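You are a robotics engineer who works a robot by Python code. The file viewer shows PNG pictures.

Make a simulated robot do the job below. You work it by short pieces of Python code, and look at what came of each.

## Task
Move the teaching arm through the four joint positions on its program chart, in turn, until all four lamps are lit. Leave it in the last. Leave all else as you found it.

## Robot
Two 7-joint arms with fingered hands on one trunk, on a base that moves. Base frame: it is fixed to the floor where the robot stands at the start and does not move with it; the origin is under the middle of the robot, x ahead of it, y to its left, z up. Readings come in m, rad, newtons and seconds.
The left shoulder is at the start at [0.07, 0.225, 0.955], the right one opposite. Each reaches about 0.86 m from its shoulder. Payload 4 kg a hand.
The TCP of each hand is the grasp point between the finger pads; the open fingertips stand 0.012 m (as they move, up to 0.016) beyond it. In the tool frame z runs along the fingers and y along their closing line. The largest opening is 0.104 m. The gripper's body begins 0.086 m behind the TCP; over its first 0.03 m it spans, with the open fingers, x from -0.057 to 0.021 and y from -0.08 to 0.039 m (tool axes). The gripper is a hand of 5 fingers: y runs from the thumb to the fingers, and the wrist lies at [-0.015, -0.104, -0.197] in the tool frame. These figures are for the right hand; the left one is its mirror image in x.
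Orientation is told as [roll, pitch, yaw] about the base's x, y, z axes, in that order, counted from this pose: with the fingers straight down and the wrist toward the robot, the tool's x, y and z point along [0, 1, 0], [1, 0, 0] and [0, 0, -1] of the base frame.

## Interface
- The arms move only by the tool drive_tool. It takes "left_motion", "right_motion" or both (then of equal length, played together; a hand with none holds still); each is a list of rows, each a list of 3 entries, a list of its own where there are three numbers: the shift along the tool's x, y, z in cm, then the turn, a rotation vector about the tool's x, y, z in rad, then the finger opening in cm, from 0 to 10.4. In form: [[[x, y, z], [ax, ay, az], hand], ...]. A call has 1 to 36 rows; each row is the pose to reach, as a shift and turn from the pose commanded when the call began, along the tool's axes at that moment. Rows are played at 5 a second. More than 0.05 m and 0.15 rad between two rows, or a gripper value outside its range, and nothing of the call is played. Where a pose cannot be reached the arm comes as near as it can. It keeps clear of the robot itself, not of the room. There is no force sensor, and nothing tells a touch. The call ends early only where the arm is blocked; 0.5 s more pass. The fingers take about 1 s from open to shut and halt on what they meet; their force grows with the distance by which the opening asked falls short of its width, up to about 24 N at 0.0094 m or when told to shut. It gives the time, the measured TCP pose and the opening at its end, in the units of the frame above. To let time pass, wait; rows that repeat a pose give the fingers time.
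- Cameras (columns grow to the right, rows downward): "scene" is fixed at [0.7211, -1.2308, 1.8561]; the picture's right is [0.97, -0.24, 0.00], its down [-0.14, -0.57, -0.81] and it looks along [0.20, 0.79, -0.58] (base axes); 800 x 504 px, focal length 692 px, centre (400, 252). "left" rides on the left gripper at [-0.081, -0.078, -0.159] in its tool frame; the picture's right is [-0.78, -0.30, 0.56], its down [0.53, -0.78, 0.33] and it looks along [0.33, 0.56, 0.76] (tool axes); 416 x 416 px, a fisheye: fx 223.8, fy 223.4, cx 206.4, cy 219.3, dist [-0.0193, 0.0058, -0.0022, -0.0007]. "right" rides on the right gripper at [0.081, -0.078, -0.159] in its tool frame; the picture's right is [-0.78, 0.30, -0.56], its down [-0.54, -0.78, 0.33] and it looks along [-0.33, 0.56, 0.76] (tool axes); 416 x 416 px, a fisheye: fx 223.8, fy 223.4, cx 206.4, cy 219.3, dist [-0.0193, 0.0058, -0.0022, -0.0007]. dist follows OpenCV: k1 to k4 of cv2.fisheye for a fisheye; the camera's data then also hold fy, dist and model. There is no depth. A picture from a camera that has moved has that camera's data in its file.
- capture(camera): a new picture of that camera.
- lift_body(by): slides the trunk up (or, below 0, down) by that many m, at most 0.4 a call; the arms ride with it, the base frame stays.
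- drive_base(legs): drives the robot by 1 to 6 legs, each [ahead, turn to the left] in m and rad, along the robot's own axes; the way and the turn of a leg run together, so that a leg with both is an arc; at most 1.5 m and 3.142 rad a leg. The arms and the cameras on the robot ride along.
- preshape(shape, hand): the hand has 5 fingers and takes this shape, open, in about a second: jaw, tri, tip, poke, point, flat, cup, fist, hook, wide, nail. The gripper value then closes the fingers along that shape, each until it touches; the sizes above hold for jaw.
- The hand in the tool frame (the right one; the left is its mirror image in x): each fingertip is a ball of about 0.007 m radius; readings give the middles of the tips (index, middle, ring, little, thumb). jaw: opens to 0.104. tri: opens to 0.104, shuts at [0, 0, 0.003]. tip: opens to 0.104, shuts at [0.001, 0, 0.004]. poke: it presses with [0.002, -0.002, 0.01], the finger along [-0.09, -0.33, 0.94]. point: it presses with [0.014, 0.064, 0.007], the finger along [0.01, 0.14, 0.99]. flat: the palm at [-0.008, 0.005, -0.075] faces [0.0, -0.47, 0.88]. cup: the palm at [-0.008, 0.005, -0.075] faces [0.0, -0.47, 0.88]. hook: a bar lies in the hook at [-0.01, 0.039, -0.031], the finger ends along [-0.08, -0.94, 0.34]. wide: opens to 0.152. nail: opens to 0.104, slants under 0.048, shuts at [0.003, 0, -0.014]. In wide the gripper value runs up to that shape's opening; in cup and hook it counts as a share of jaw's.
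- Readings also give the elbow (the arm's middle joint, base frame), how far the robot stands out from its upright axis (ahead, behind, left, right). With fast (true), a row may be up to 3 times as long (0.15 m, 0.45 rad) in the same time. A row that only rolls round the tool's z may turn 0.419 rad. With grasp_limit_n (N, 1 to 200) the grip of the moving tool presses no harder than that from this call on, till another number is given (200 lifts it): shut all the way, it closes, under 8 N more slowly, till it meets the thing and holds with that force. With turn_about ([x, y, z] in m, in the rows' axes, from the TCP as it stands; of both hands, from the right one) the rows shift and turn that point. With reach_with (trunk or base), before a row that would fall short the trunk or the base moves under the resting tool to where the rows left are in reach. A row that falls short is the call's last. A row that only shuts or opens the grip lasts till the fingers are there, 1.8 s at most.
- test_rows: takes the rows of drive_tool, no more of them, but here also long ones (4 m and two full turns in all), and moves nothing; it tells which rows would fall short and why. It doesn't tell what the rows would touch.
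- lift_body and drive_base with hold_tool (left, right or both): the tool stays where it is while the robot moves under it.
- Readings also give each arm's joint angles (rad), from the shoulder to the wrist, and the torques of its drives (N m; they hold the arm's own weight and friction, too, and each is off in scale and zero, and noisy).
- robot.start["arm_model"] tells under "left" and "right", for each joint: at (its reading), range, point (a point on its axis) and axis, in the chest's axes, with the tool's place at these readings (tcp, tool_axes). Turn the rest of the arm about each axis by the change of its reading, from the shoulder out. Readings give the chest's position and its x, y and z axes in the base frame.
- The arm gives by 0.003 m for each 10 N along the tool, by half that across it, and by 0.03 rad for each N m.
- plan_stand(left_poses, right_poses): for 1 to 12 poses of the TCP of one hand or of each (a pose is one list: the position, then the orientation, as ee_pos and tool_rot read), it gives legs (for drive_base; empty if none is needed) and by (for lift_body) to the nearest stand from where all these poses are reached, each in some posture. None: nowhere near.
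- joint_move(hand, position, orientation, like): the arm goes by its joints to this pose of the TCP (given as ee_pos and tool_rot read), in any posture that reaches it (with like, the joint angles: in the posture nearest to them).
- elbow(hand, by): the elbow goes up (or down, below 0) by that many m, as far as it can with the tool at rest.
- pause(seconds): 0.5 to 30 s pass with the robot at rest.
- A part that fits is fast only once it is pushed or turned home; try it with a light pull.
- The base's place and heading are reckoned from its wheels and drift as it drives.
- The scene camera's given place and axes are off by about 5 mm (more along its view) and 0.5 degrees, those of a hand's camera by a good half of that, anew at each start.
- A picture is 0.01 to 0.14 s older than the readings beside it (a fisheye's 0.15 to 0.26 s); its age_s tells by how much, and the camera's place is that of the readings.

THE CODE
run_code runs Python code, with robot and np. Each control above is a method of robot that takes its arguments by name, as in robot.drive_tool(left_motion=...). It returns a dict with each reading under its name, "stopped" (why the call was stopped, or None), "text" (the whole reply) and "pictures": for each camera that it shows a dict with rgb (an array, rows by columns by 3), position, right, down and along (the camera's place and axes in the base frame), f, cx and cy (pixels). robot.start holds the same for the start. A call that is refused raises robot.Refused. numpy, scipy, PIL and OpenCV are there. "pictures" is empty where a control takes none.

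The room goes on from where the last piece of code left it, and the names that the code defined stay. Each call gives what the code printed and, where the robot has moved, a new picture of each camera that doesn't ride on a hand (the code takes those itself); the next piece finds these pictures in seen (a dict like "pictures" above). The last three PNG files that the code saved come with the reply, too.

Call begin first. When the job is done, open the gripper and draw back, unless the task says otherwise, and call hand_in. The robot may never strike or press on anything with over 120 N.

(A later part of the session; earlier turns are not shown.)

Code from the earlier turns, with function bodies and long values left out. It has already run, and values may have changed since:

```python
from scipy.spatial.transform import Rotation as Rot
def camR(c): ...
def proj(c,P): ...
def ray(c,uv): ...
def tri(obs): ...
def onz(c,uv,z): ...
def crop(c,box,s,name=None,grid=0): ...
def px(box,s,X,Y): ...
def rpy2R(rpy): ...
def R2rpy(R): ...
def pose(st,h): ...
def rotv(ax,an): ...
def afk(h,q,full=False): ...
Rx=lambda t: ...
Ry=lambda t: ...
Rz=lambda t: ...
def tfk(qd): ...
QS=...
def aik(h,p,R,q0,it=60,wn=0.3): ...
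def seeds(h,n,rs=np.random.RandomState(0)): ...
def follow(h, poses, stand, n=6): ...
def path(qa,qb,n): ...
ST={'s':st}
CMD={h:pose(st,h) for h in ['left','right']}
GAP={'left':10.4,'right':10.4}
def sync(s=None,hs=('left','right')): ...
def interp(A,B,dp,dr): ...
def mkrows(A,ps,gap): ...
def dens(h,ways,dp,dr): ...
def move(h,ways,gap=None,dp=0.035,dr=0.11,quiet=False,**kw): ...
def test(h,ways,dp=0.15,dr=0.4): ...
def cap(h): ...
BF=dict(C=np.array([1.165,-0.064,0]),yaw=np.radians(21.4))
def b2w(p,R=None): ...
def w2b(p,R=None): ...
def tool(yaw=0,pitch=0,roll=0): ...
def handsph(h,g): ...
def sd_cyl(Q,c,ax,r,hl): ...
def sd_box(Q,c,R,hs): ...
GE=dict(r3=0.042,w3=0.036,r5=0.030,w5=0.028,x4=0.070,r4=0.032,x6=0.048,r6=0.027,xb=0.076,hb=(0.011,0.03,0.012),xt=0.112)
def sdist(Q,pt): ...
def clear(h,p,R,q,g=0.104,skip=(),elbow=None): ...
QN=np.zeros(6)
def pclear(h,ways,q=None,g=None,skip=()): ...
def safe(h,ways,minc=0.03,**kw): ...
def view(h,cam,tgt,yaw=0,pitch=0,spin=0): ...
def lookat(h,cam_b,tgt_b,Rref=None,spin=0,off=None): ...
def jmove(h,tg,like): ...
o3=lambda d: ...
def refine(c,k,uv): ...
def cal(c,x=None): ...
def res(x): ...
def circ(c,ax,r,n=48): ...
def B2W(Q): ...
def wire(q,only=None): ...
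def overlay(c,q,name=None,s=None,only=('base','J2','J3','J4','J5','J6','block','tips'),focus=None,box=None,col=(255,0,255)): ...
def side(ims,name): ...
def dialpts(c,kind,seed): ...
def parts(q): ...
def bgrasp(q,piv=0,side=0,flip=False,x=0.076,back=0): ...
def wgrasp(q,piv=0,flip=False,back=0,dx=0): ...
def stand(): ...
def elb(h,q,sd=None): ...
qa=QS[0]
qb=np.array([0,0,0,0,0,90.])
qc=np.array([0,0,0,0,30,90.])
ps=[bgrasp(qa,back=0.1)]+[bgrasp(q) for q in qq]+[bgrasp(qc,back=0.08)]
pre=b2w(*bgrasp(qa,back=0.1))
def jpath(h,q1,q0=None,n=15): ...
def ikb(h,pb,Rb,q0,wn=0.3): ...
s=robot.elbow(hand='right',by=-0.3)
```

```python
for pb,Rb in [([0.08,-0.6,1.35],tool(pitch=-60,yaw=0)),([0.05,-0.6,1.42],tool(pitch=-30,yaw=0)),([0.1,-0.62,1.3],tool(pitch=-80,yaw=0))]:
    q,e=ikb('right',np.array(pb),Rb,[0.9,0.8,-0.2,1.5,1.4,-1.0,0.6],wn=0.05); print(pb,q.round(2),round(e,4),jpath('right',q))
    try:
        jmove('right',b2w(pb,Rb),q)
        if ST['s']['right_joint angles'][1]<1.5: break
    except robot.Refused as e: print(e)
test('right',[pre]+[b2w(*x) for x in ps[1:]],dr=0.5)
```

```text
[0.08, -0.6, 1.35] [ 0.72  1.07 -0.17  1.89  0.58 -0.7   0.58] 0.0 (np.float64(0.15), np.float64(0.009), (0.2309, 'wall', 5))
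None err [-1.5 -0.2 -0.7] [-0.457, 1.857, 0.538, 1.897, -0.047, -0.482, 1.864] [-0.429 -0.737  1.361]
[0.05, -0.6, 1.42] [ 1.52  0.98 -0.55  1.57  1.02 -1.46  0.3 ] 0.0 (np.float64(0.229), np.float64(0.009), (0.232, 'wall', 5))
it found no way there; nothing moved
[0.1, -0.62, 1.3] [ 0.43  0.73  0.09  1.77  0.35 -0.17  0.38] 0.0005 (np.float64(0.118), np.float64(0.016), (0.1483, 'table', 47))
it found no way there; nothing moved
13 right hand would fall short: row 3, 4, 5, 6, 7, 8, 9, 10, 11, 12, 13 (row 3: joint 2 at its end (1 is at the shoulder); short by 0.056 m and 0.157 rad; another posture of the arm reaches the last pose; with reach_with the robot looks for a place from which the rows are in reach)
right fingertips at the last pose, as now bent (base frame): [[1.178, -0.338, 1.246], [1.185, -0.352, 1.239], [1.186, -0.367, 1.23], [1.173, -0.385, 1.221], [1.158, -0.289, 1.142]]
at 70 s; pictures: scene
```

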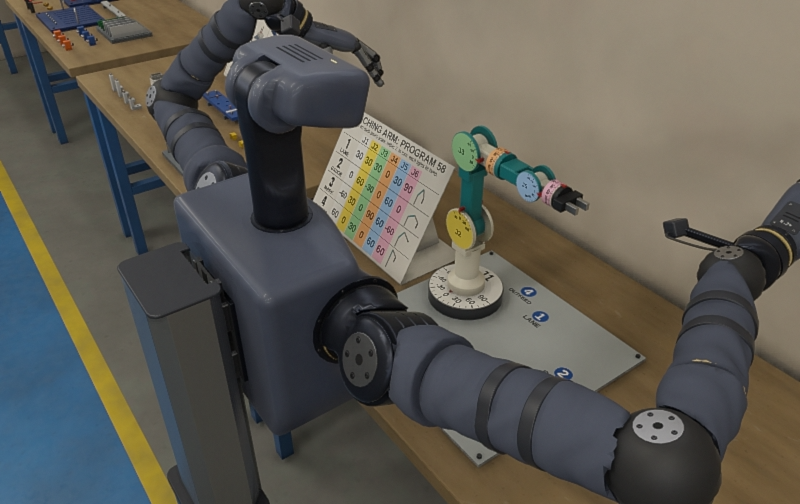

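```python
safe('right',[b2w([-0.09,-0.64,1.30],tool(pitch=-55,yaw=10))])
print(w2b(ST['s']['right_elbow']))
dz=ST['s']['chest position'][2]-ST['s']['right_elbow'][2]
s=robot.elbow(hand='right',by=float(dz-0.02)); ST['s']=s; print(s['stopped'],s['right_joint angles'],w2b(s['right_elbow']))
test('right',[b2w([0.05,-0.5,1.35],tool(pitch=-45,yaw=0)),pre]+[b2w(*x) for x in ps[1:]],dr=0.5)
```

```text
right err mm [-0.7  1.1 -1.3] deg [-0.   0.1 -0.1] gap 0.1037 q [-0.494, 1.042, 1.061, 2.183, 1.424, -0.62, 0.002]
[-0.55100008 -0.71759431  1.1406    ]
None [-1.14, 1.147, 1.468, 2.178, 1.511, -0.305, 0.079] [-0.59925397 -0.72894959  1.2254    ]
14 every row is in reach
right fingertips at the last pose, as now bent (base frame): [[1.178, -0.338, 1.246], [1.185, -0.352, 1.239], [1.186, -0.367, 1.23], [1.173, -0.385, 1.221], [1.158, -0.289, 1.142]]
at 73 s; pictures: scene
```

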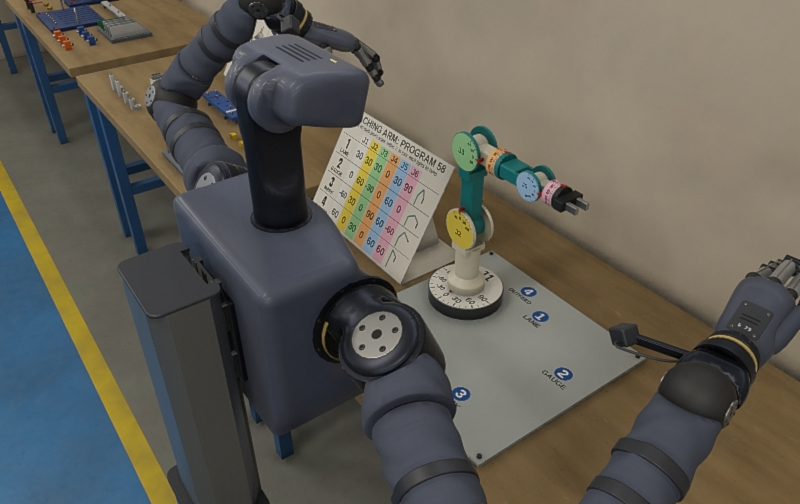

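```python
s=robot.elbow(hand='right',by=-0.18); ST['s']=s; print(s['stopped'],s['right_joint angles'],w2b(s['right_elbow']))
safe('right',[b2w([0.05,-0.5,1.35],tool(pitch=-45,yaw=0))])
if ST['s']['right_joint angles'][1]<1.5:
    safe('right',[b2w([0.0,-0.36,1.38],tool(pitch=-15)),pre],gap=8.5)
    test('right',[b2w(*x) for x in ps[1:]],dr=0.5)
    robot.pause(seconds=0.5); c=cap('right'); c['h']='right'; overlay(c,QN,'a.png',box=(0,60,300,360))
```

```text
None [0.147, 0.759, 0.845, 2.18, 1.283, -1.124, -0.136] [-0.44453813 -0.66290371  1.0537    ]
right err mm [-1.1  0.7  1.9] deg [ 0.2 -0.  -0.3] gap 0.1037 q [0.995, 0.78, -0.243, 2.046, 0.557, -1.363, 0.51]
right err mm [3.  0.7 1.6] deg [ 0.3 -0.2 -0.1] gap 0.0842 q [1.836, 0.332, -1.121, 1.52, 1.178, -1.85, 1.052]
10 every row is in reach
right fingertips at the last pose, as now bent (base frame): [[1.178, -0.333, 1.239], [1.183, -0.347, 1.231], [1.185, -0.362, 1.223], [1.175, -0.381, 1.216], [1.16, -0.292, 1.15]]
at 81 s; pictures: scene, a.png
```

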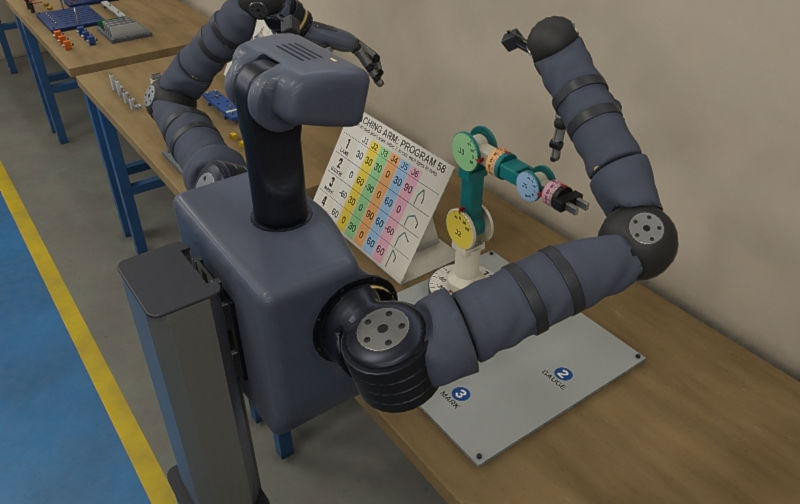

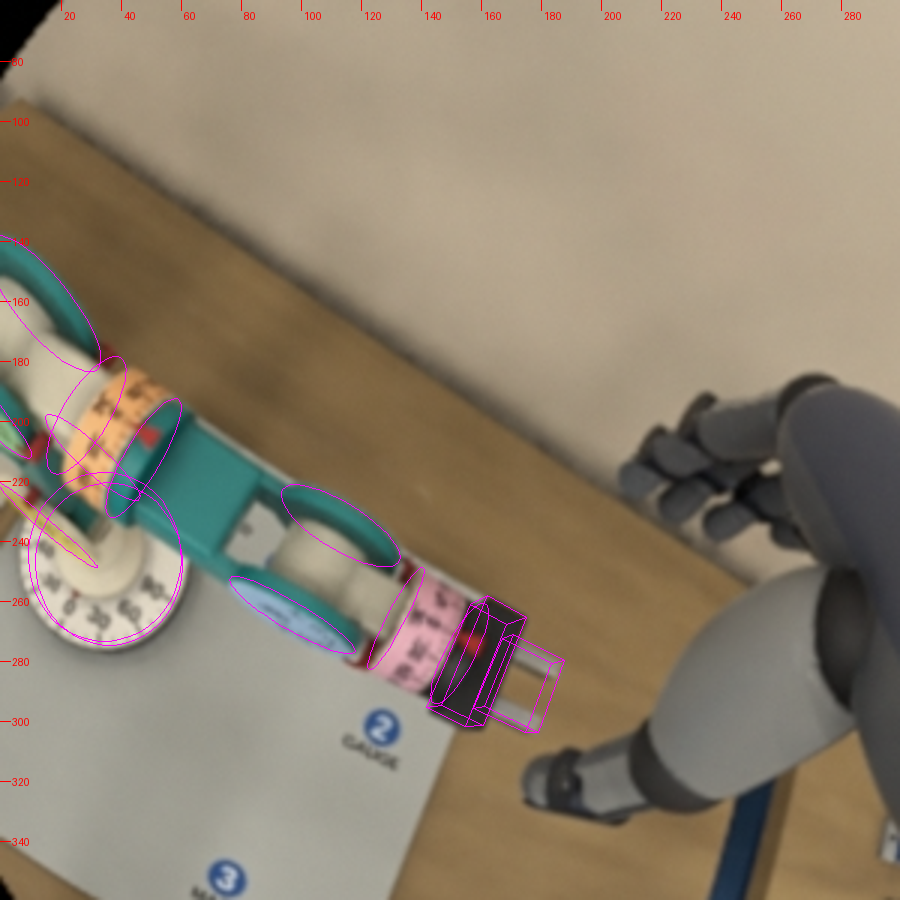

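```python
def err(h):
    s=robot.pause(seconds=0.5); ST['s']=s; p,R=pose(s,h); Rb=Rz(BF['yaw'])
    print(h,'bench err mm',np.round(1000*Rb.T@(p-CMD[h][0]),1),'deg',np.round(Rb.T@np.degrees(Rot.from_matrix(R@CMD[h][1].T).as_rotvec()),1),'gap',s[h+'_finger_gap'],'tq',s[h+'_joint torques'])
def hc(h):
    c=cap(h); c['h']=h; return c
def grip(h,gap,**kw):
    s=robot.drive_tool(**{h+'_motion':[[[0,0,0],[0,0,0],gap]]*3},**kw); ST['s']=s; GAP[h]=gap
    print(s['stopped'],s[h+'_finger_gap'],s[h+'_fingertips'])
err('right')
BG=dict(x=0.075,back=0.001)
move('right',[b2w(*bgrasp(qa,**BG))],dp=0.015); err('right')
overlay(hc('right'),QN,'a.png',box=(80,160,300,360)); overlay(hc('left'),QN,'b.png',box=(200,60,416,416))
```

```text
right bench err mm [4.  1.1 1.7] deg [ 0.1 -0.3 -0.1] gap 0.0842 tq [16.84, 0.26, 5.32, 2.34, -0.57, 0.62, 0.2]
right err mm [-0.1  2.1 -0.6] deg [ 0.2 -0.2 -0.1] gap 0.0842 q [1.709, 0.422, -1.267, 1.728, 1.122, -1.709, 1.204]
right bench err mm [ 0.7  1.8 -0.5] deg [ 0.1 -0.3 -0.1] gap 0.0842 tq [16.72, 0.11, 5.84, 2.12, -0.62, 0.34, 0.16]
at 84 s; pictures: scene, a.png, b.png
```

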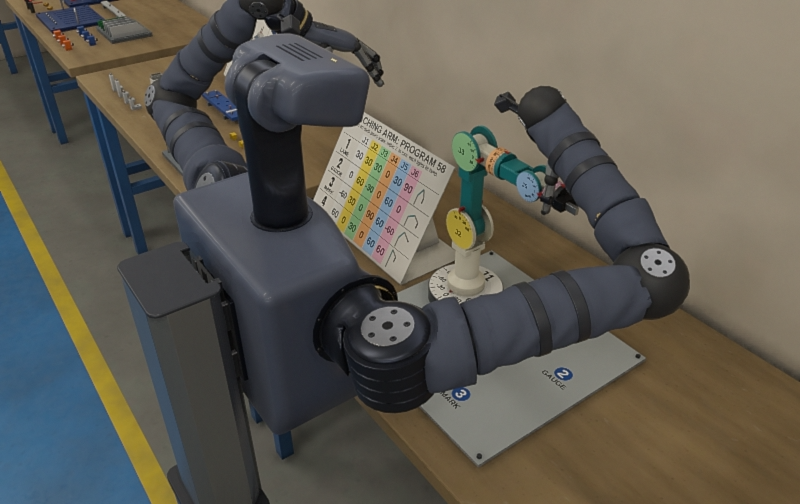

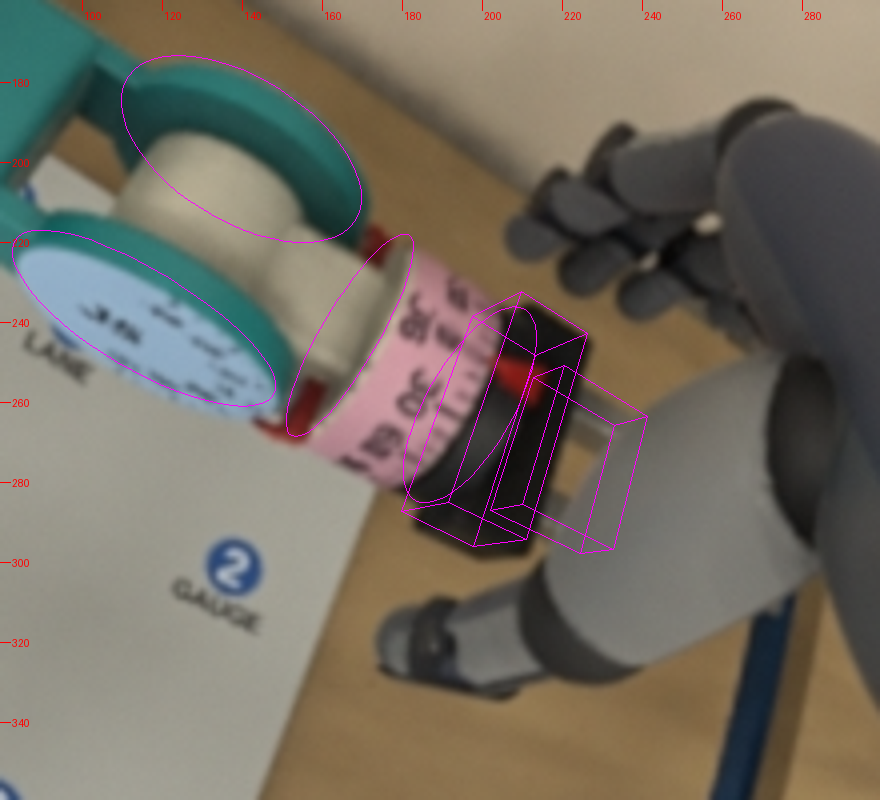

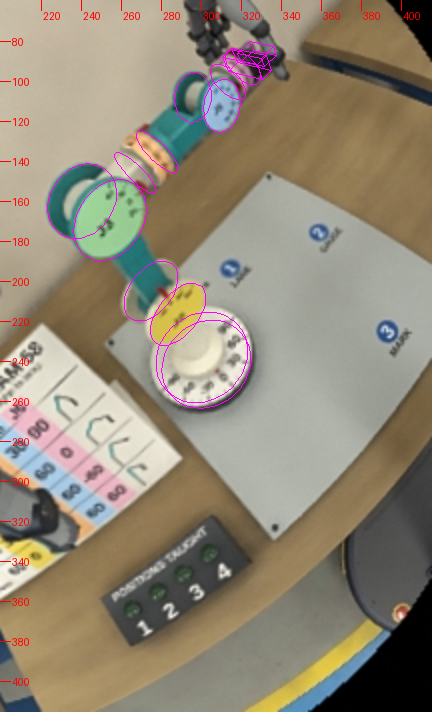

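```python
BG=dict(x=0.076,back=0.001)
move('right',[b2w(*bgrasp(qa,**BG))],dp=0.015,quiet=True)
grip('right',3.6); err('right')
overlay(hc('right'),QN,'a.png',box=(80,160,300,360))
q1=np.array([0,0,0,0,0,30.])
move('right',[b2w(*bgrasp(q,**BG)) for q in path(qa,q1,9)[1:]],dr=0.07); err('right')
QN=q1
overlay(hc('right'),QN,'b.png',box=(80,160,300,360)); overlay(hc('left'),QN,'c.png',box=(200,60,416,416))
```

```text
None 0.045 [[0.0061, 0.0317, 0.0046], [-0.0103, 0.0328, 0.0042], [-0.0266, 0.025, 0.0], [-0.0434, 0.0271, -0.0119], [-0.0005, -0.0307, 0.0028]]
right bench err mm [ 0.3  0.9 -0.5] deg [ 0.1 -0.1 -0.1] gap 0.0449 tq [16.96, 0.73, 6.13, 1.21, -1.12, 0.41, 0.24]
right err mm [-0.2  0.9 -0.6] deg [-0.1  0.1  0.1] gap 0.0442 q [1.667, 0.52, -1.419, 2.114, 0.572, -1.656, 1.468]
right bench err mm [ 0.2  0.9 -0.7] deg [-0.1  0.1  0. ] gap 0.0442 tq [15.45, -0.39, 6.22, 1.89, -1.23, 0.26, 0.23]
at 89 s; pictures: scene, a.png, b.png, c.png
```

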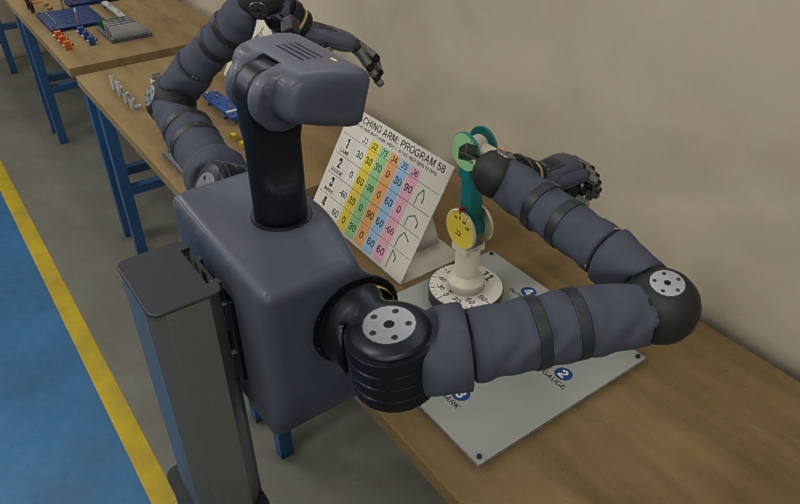

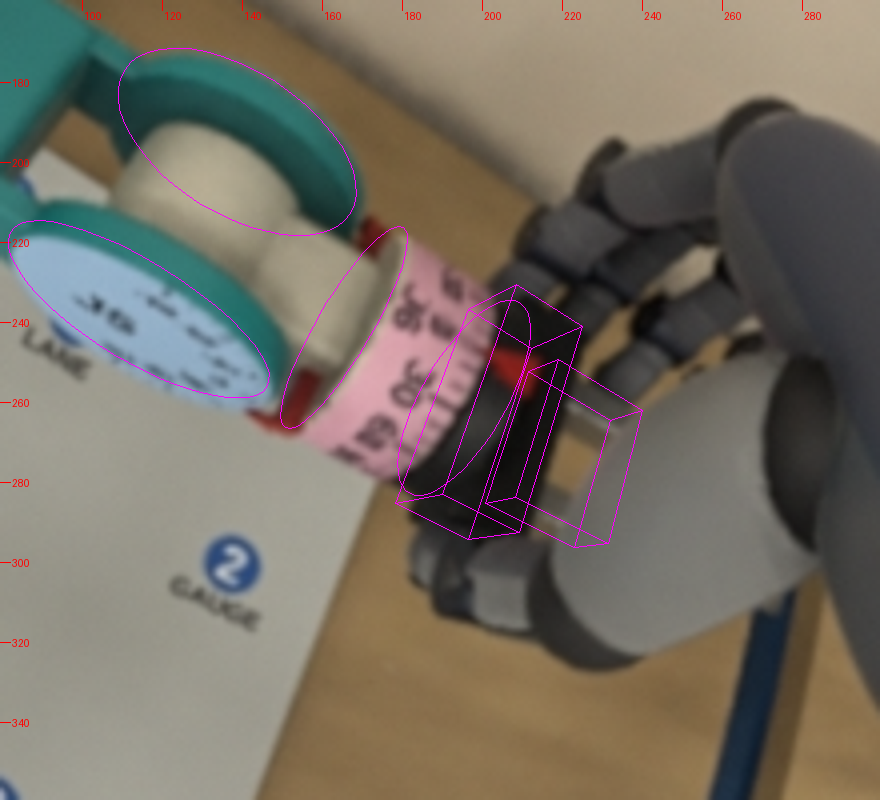

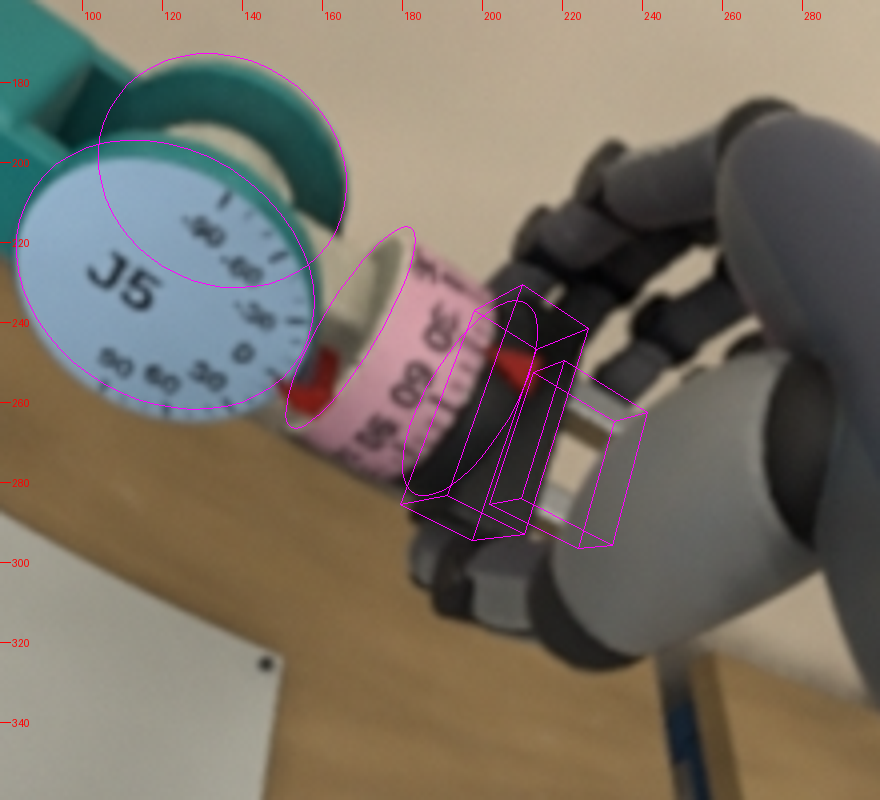

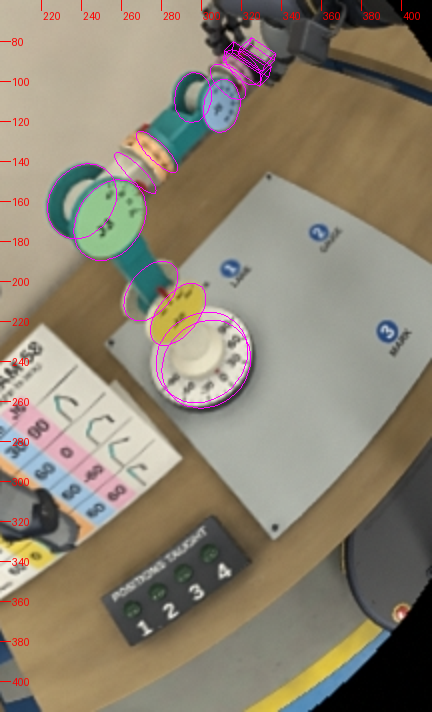

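```python
move('right',[b2w(*bgrasp(q,**BG)) for q in path(q1,qb,16)[1:]],dr=0.08); err('right'); QN=qb
overlay(hc('right'),QN,'a.png',box=(60,140,300,360))
move('right',[b2w(*bgrasp(q,**BG)) for q in path(qb,qc,9)[1:]],dr=0.08); err('right'); QN=qc
overlay(hc('right'),QN,'b.png',box=(60,140,300,360)); overlay(hc('left'),QN,'c.png',box=(200,60,416,416))
```

```text
right err mm [0.6 0.7 0.1] deg [-0.4 -0.1  0.1] gap 0.0441 q [1.424, 0.482, -1.913, 2.061, -0.932, -1.801, 1.758]
right bench err mm [0.6 1.  0.9] deg [-0.4  0.   0.1] gap 0.0441 tq [16.7, 0.0, 6.89, 5.08, -1.69, -0.45, 0.36]
right err mm [-0.8 -0.7 -0.1] deg [-0.1  0.1 -0. ] gap 0.0442 q [1.0, 0.319, -1.55, 1.881, -1.14, -1.855, 2.0]
right bench err mm [-0.9 -0.3  0. ] deg [ 0.   0.2 -0.1] gap 0.0442 tq [15.83, -2.09, 5.62, 6.67, -1.33, 0.71, 0.33]
at 96 s; pictures: scene, a.png, b.png, c.png
```

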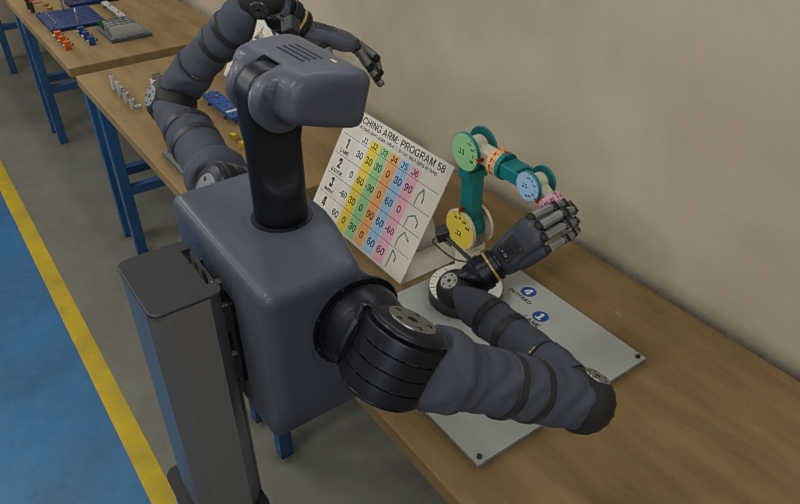

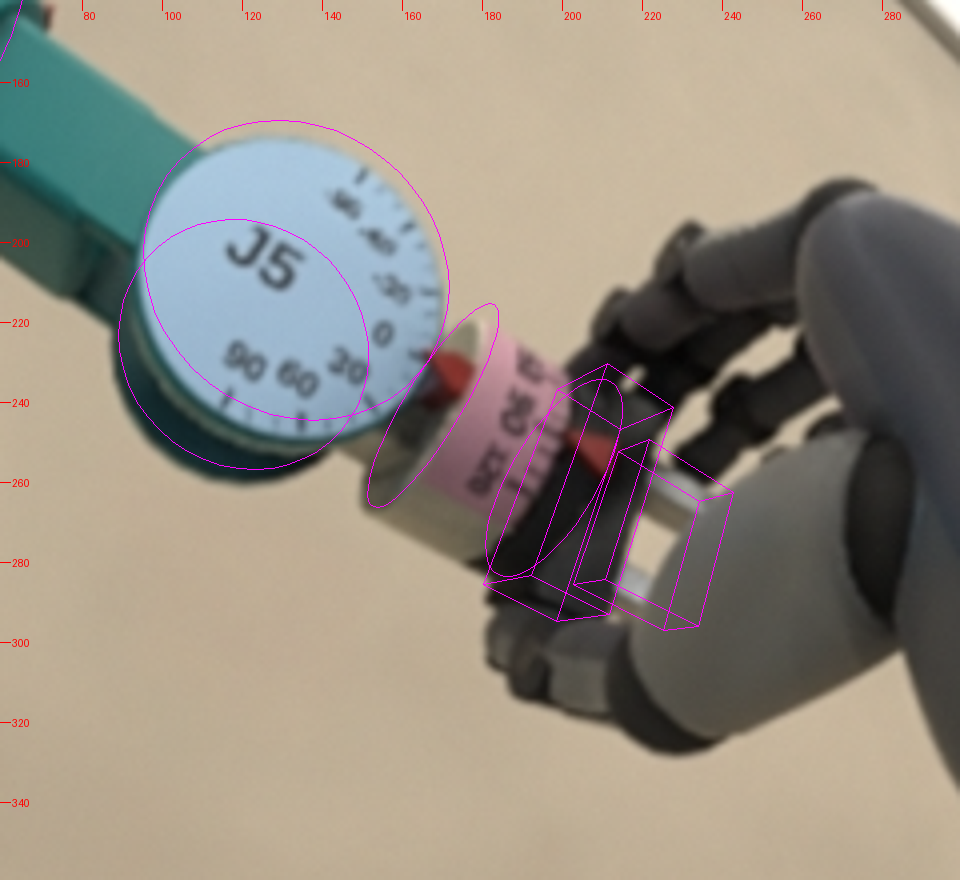

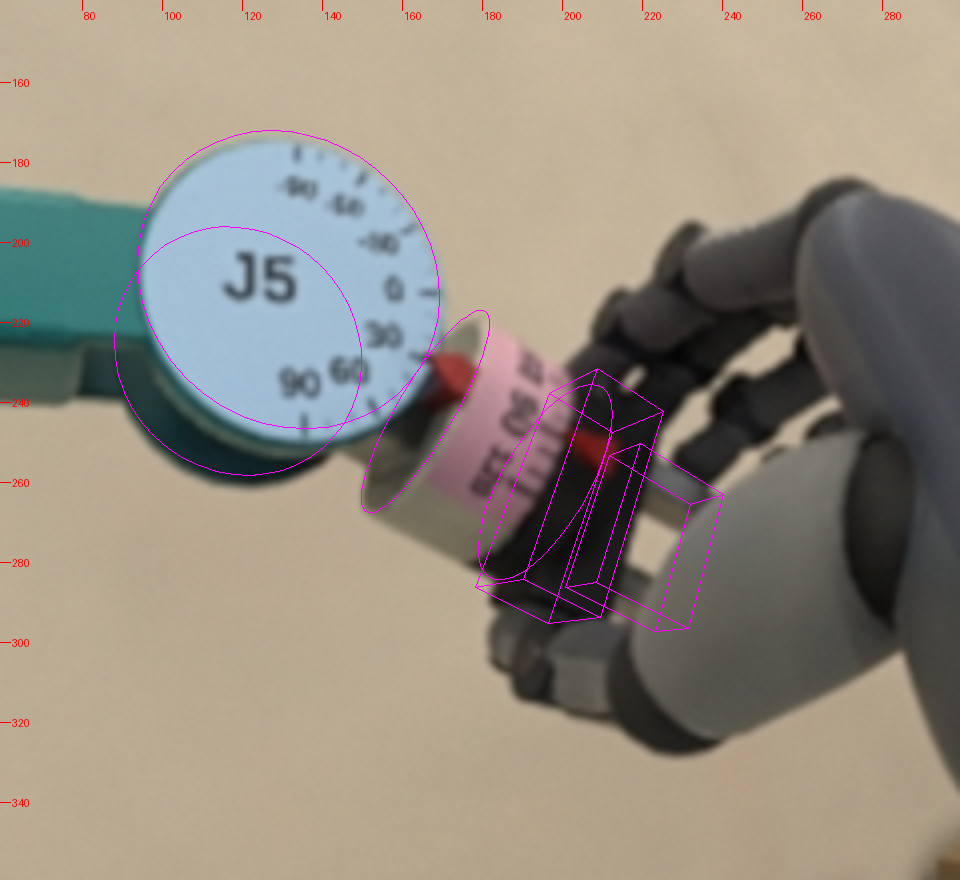

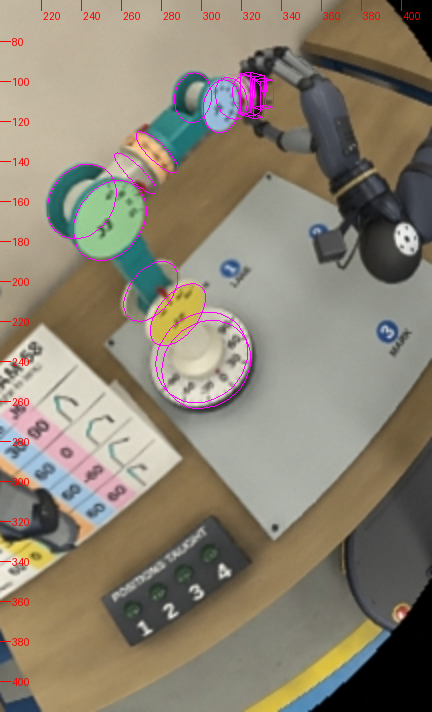

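```python
print(w2b(ST['s']['right_elbow']))
grip('right',8.5)
move('right',[b2w(*bgrasp(qc,x=0.076,back=0.07))],dp=0.02)
WG=dict(piv=-5,dx=0.008)
pre=b2w(*wgrasp(qc,back=0.08,**WG))
mid=b2w([-0.10,-0.25,1.33],tool(pitch=-50,roll=10))
print(safe('right',[mid,pre],minc=0.02))
ps=[b2w(*wgrasp(q,**WG)) for q in path(qc,QS[1],6)+path(QS[1],np.array([0,60,-30,0,30,90.]),6)[1:]]
test('right',ps)
print([clear('right',*wgrasp(q,**WG),q,0.042,skip=('J5','fore2')) for q in path(qc,QS[1],4)], clear('right',*wgrasp(qc,**WG),qc,0.08))
overlay(hc('right'),QN,'a.png',box=(0,100,300,400))
```

```text
[-0.2196426  -0.50610287  1.1035    ]
None 0.0864 [[0.0065, 0.0505, 0.0036], [-0.0107, 0.0508, 0.0043], [-0.0278, 0.0491, 0.0001], [-0.0429, 0.0501, -0.0153], [-0.0003, -0.0512, 0.0024]]
right err mm [ 1.3  0.7 -2.3] deg [0.  0.2 0. ] gap 0.0864 q [0.726, 0.307, -1.417, 2.056, -1.41, -1.765, 1.801]
NOT DONE (0.0497, 'J5', 5) right hand would fall short: row 2, 3, 4, 5, 6 (row 2: joint 4 at its end (1 is at the shoulder); short by 0.005 m and 0.035 rad; another posture of the arm reaches the last pose; with reach_with the robot looks for a place from which the rows are in reach)
right fingertips at the last pose, as now bent (base frame): [[1.256, -0.189, 1.306], [1.262, -0.204, 1.307], [1.268, -0.22, 1.313], [1.273, -
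False
15 right hand would fall short: row 5, 6 (row 5: the arm would meet the robot's body; short by 0.025 m and 0.384 rad; another posture of the arm reaches the last pose; with reach_with the robot looks for a place from which the rows are in reach)
right fingertips at the last pose, as now bent (base frame): [[1.307, -0.318, 1.059], [1.313, -0.333, 1.051], [1.319, -0.348, 1.048], [1.326, -0.367, 1.055], [1.215, -0.361, 1.057]]
[(0.0141, 'J5', 22), (0.0141, 'J5', 22), (0.0141, 'J5', 22), (0.0141, 'J5', 22)] (0.019, 'J5', 0)
at 100 s; pictures: scene, a.png
```

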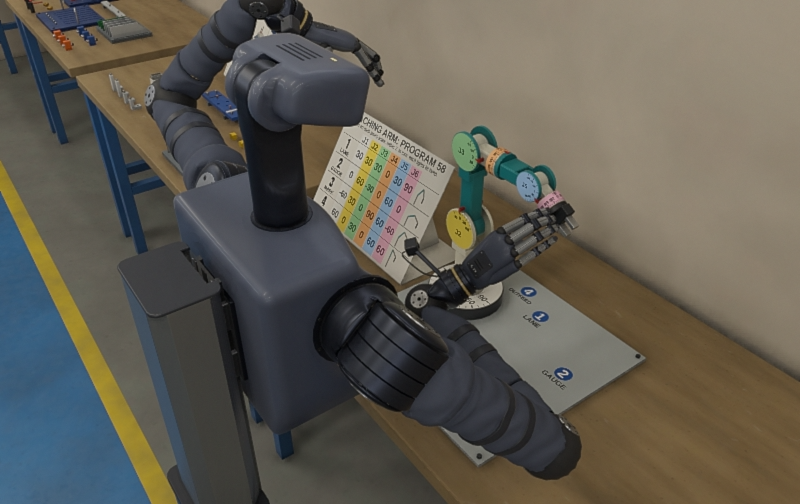

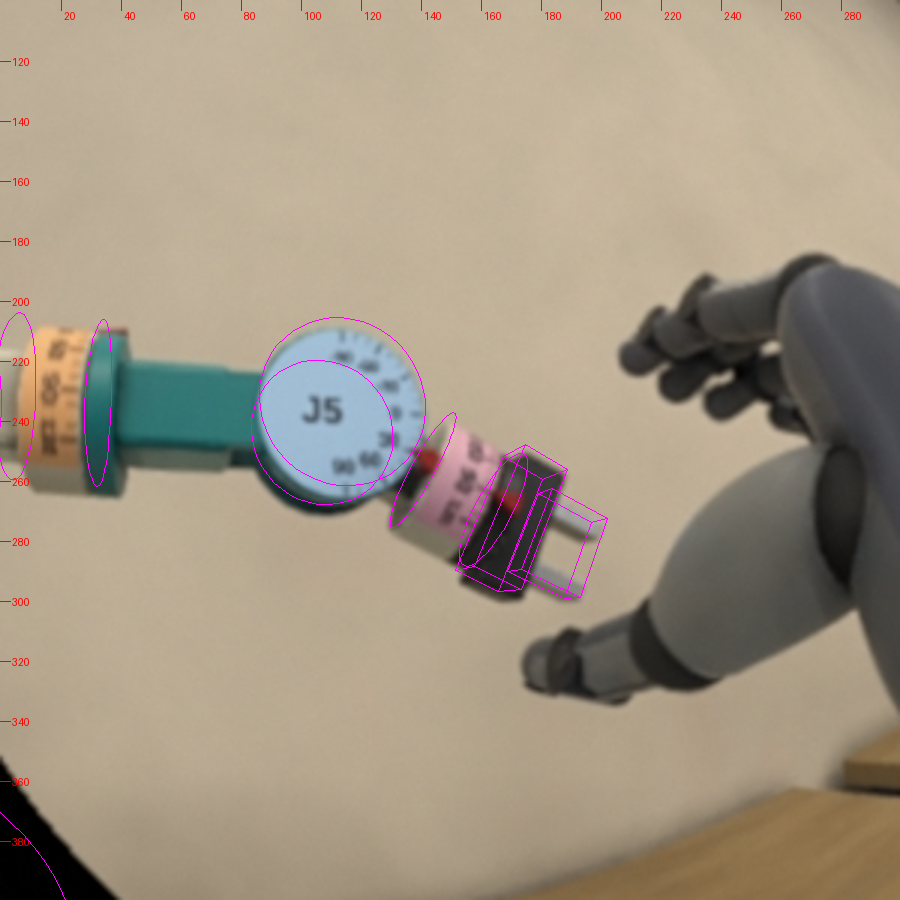

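```python
ways=[b2w(*bgrasp(np.array([0,0,0,0,a5,a6]),back=0.075)) for a5,a6 in [(15,80),(0,60),(0,30),(0,0)]]+[pre]
print(safe('right',ways,minc=0.02))
test('right',ps); err('right')
overlay(hc('right'),QN,'a.png',box=(0,100,300,400))
```

```text
right err mm [-0.4 -0.3  0. ] deg [0.1 0.1 0.1] gap 0.0864 q [1.951, 0.094, -1.339, 1.349, 1.241, -1.77, 1.145]
True
11 every row is in reach
right fingertips at the last pose, as now bent (base frame): [[1.307, -0.318, 1.059], [1.313, -0.333, 1.051], [1.319, -0.348, 1.048], [1.326, -0.367, 1.055], [1.215, -0.361, 1.057]]
right bench err mm [-0.7  0.4  0.1] deg [0.3 0.1 0.1] gap 0.0864 tq [16.24, 2.31, 5.12, 1.42, -0.63, 0.27, 0.2]
at 105 s; pictures: scene, a.png
```

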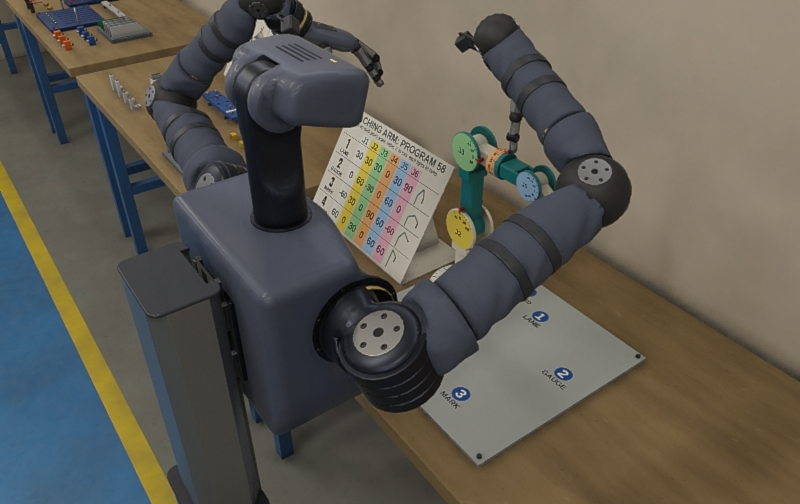

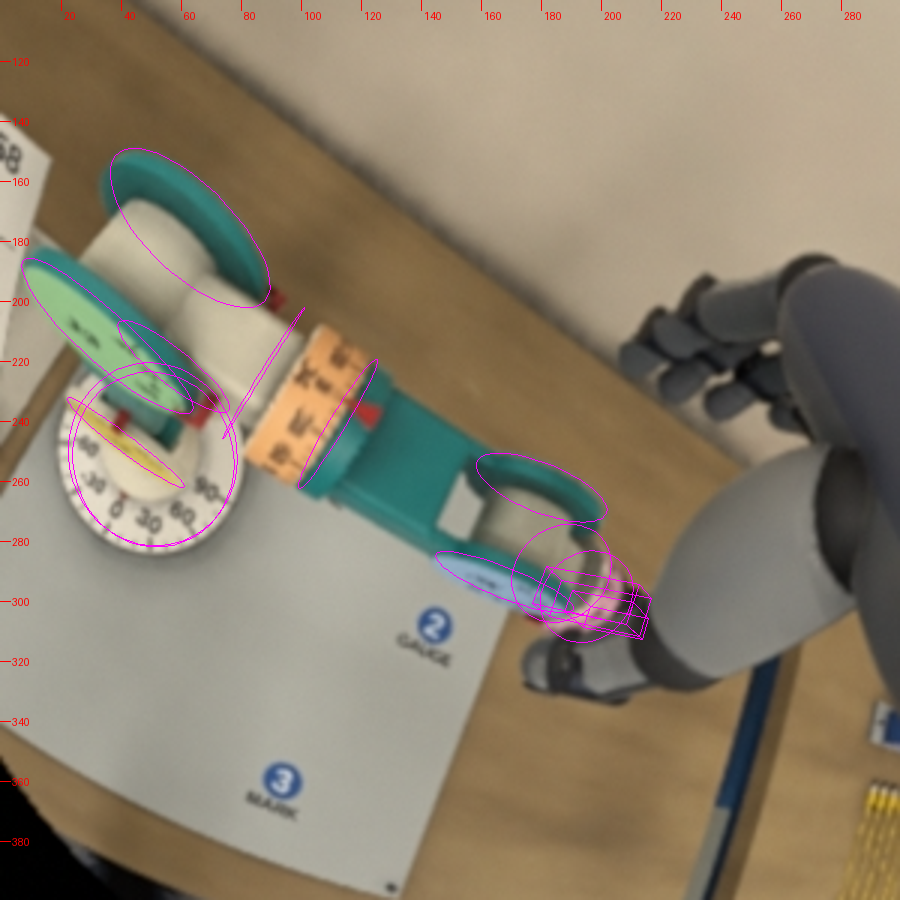

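```python
GE['x4']=0.078
move('right',[b2w(*wgrasp(qc,back=0.002,**WG))],dp=0.015); err('right')
grip('right',2.6); err('right')
overlay(hc('right'),QN,'a.png',box=(60,140,300,380))
WG['back']=0.002
def wmove(h,q0,q1,step=3.0,G=None,fn=None,**kw):
    global QN
    n=int(np.ceil(np.abs(q1-q0)[:4 if fn is None else 6].max()/step))+1
    ok=move(h,[b2w(*(fn or wgrasp)(q,**(G or WG))) for q in path(q0,q1,max(n,2))[1:]],dr=0.14,**kw); err(h)
    if ok: QN=q1.copy()
    print('elbow',w2b(ST['s'][h+'_elbow']).round(3)); return ok
wmove('right',qc,qc+(QS[1]-qc)/3,step=1.5)
overlay(hc('right'),QN,'b.png',box=(0,100,300,400)); overlay(hc('left'),QN,'c.png',box=(200,60,416,416))
```

```text
right err mm [0.6 0.2 0.4] deg [0.3 0.1 0.1] gap 0.0864 q [1.859, 0.166, -1.454, 1.518, 1.197, -1.667, 1.272]
right bench err mm [0.7 0.1 0.4] deg [0.3 0.1 0.1] gap 0.0864 tq [16.99, 0.84, 5.89, 1.09, -0.66, 0.23, 0.15]
None 0.034 [[0.0064, 0.0253, 0.0036], [-0.0107, 0.0252, 0.0033], [-0.0269, 0.0255, 0.0005], [-0.0427, 0.0198, -0.0109], [0.0, -0.0276, 0.0025]]
right bench err mm [1.  0.1 0.4] deg [0.1 0.1 0.1] gap 0.0331 tq [17.56, 0.84, 5.77, 1.21, -0.55, 0.22, 0.22]
right err mm [-3.2  2.9  2.3] deg [ 0.5 -0.2  0.3] gap 0.0345 q [1.62, 0.431, -1.375, 1.646, 1.178, -1.25, 1.161]
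right bench err mm [-1.9  3.9  2.2] deg [ 0.4 -0.3  0.3] gap 0.0345 tq [15.98, 2.89, 4.3, 1.47, -1.05, -0.39, 0.01]
elbow [-0.185 -0.541  1.294]
at 112 s; pictures: scene, a.png, b.png, c.png
```

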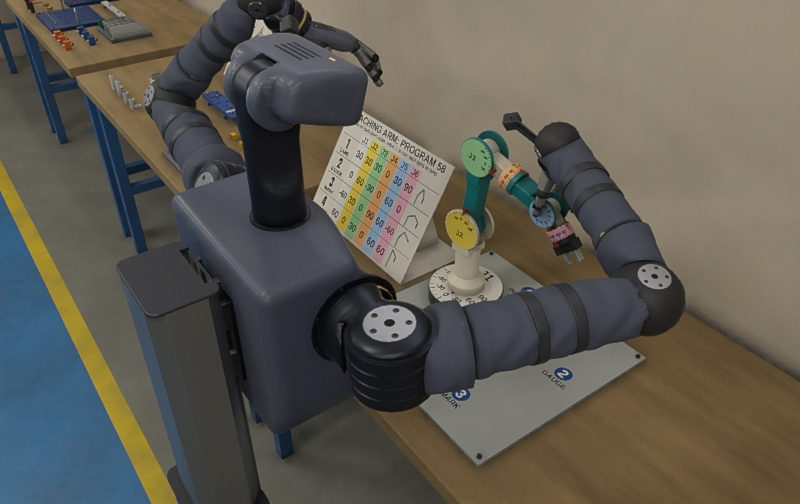

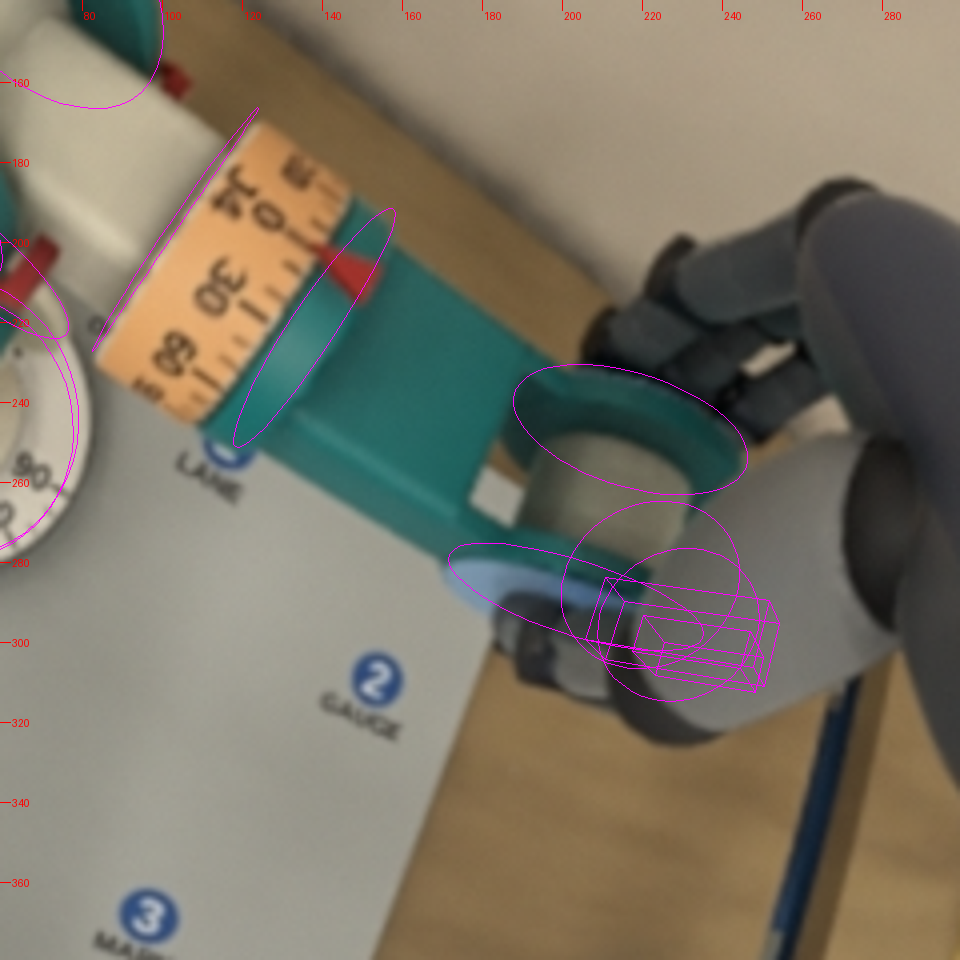

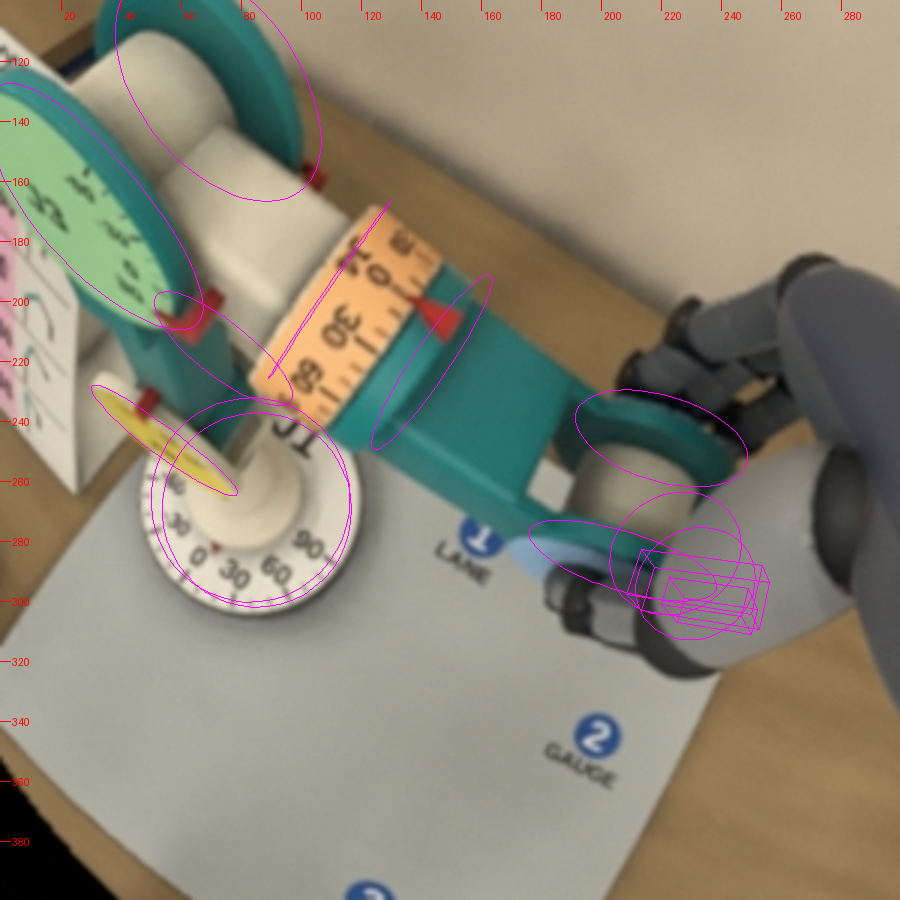

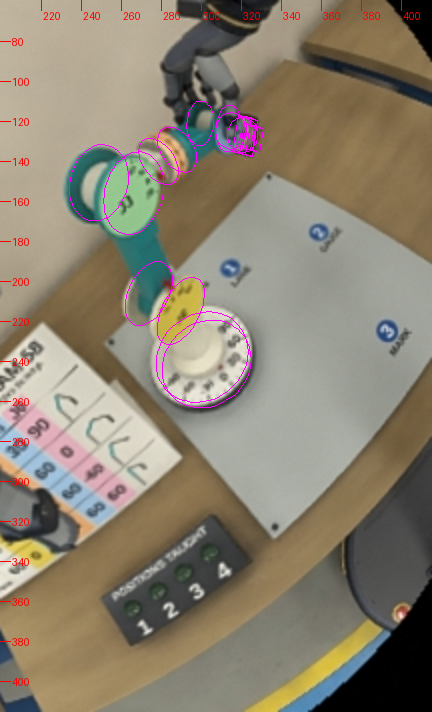

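```python
wmove('right',QN,QS[1]+np.array([1,1.2,0,0,0,0]),step=1.5); QN=QS[1].copy()
robot.pause(seconds=1)
overlay(hc('right'),QN,'b.png',box=(0,100,300,400)); overlay(hc('left'),QN,'c.png',box=(200,60,416,416))
```

```text
right err mm [0.1 0.7 4.5] deg [ 0.2 -0.1 -0.2] gap 0.034 q [1.147, 0.243, -1.004, 0.887, 1.932, -0.988, 0.035]
right bench err mm [0.3 0.8 4.4] deg [ 0.2 -0.2 -0.2] gap 0.034 tq [16.24, 1.23, 2.35, 5.12, -0.41, 0.35, -0.08]
elbow [-0.19  -0.487  1.155]
at 117 s; pictures: scene, b.png, c.png
```

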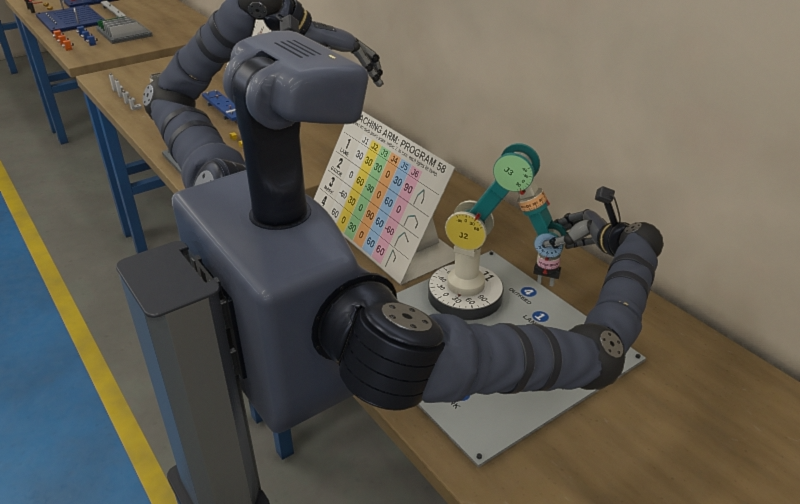

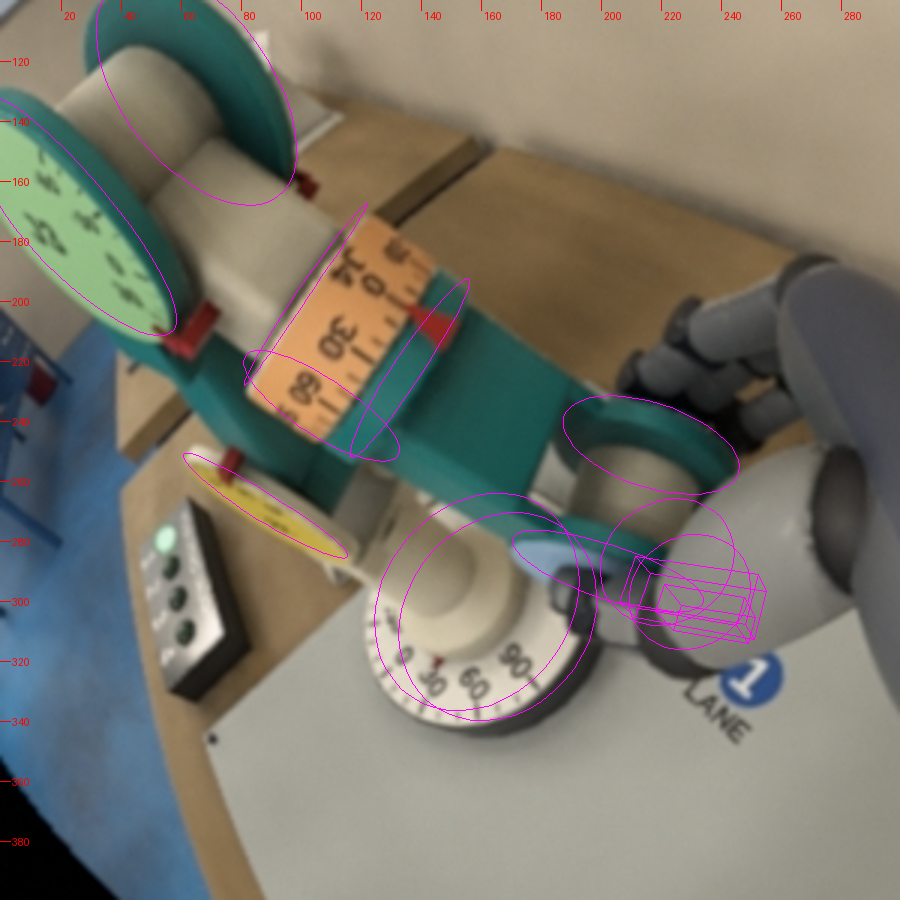

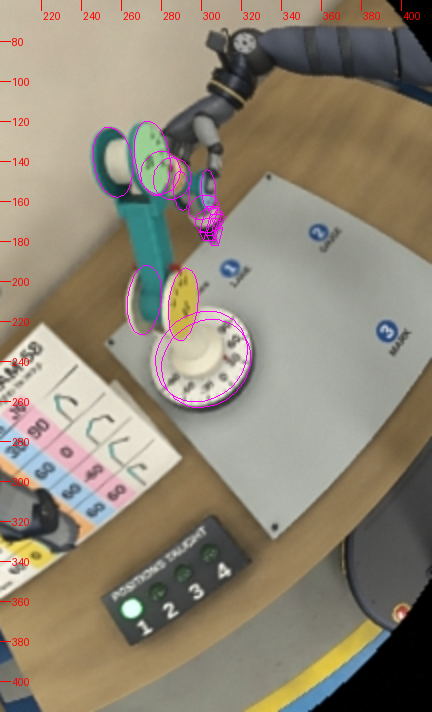

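```python
qd=np.array([0,60,-30,0,30,90.])
wmove('right',QS[1]+np.array([1,1.2,0,0,0,0]),(QS[1]+qd)/2,step=2.5)
wmove('right',QN,qd+np.array([-1,2,-3,0,0,0]),step=2.5); QN=qd.copy()
overlay(hc('right'),QN,'b.png',box=(0,100,300,400)); overlay(hc('left'),QN,'c.png',box=(200,60,416,416))
```

```text
right err mm [-4.7  5.8  3.6] deg [0.7 0.1 0.6] gap 0.0337 q [1.187, 0.63, -1.21, 1.504, 1.463, -0.766, 0.695]
right bench err mm [-2.4  6.9  3.6] deg [ 0.7 -0.2  0.6] gap 0.0337 tq [15.2, 7.3, 4.58, 1.09, -1.24, -0.45, -0.23]
elbow [-0.233 -0.602  1.18 ]
right err mm [-4.6  8.5  2.8] deg [ 0.8 -0.1  0.6] gap 0.0337 q [1.21, 0.848, -1.285, 1.988, 0.895, -1.051, 1.349]
right bench err mm [-1.2  9.5  2.6] deg [ 0.7 -0.4  0.6] gap 0.0337 tq [12.66, 9.14, 4.38, 0.99, -1.3, -2.44, -0.34]
elbow [-0.271 -0.656  1.206]
at 124 s; pictures: scene, b.png, c.png
```

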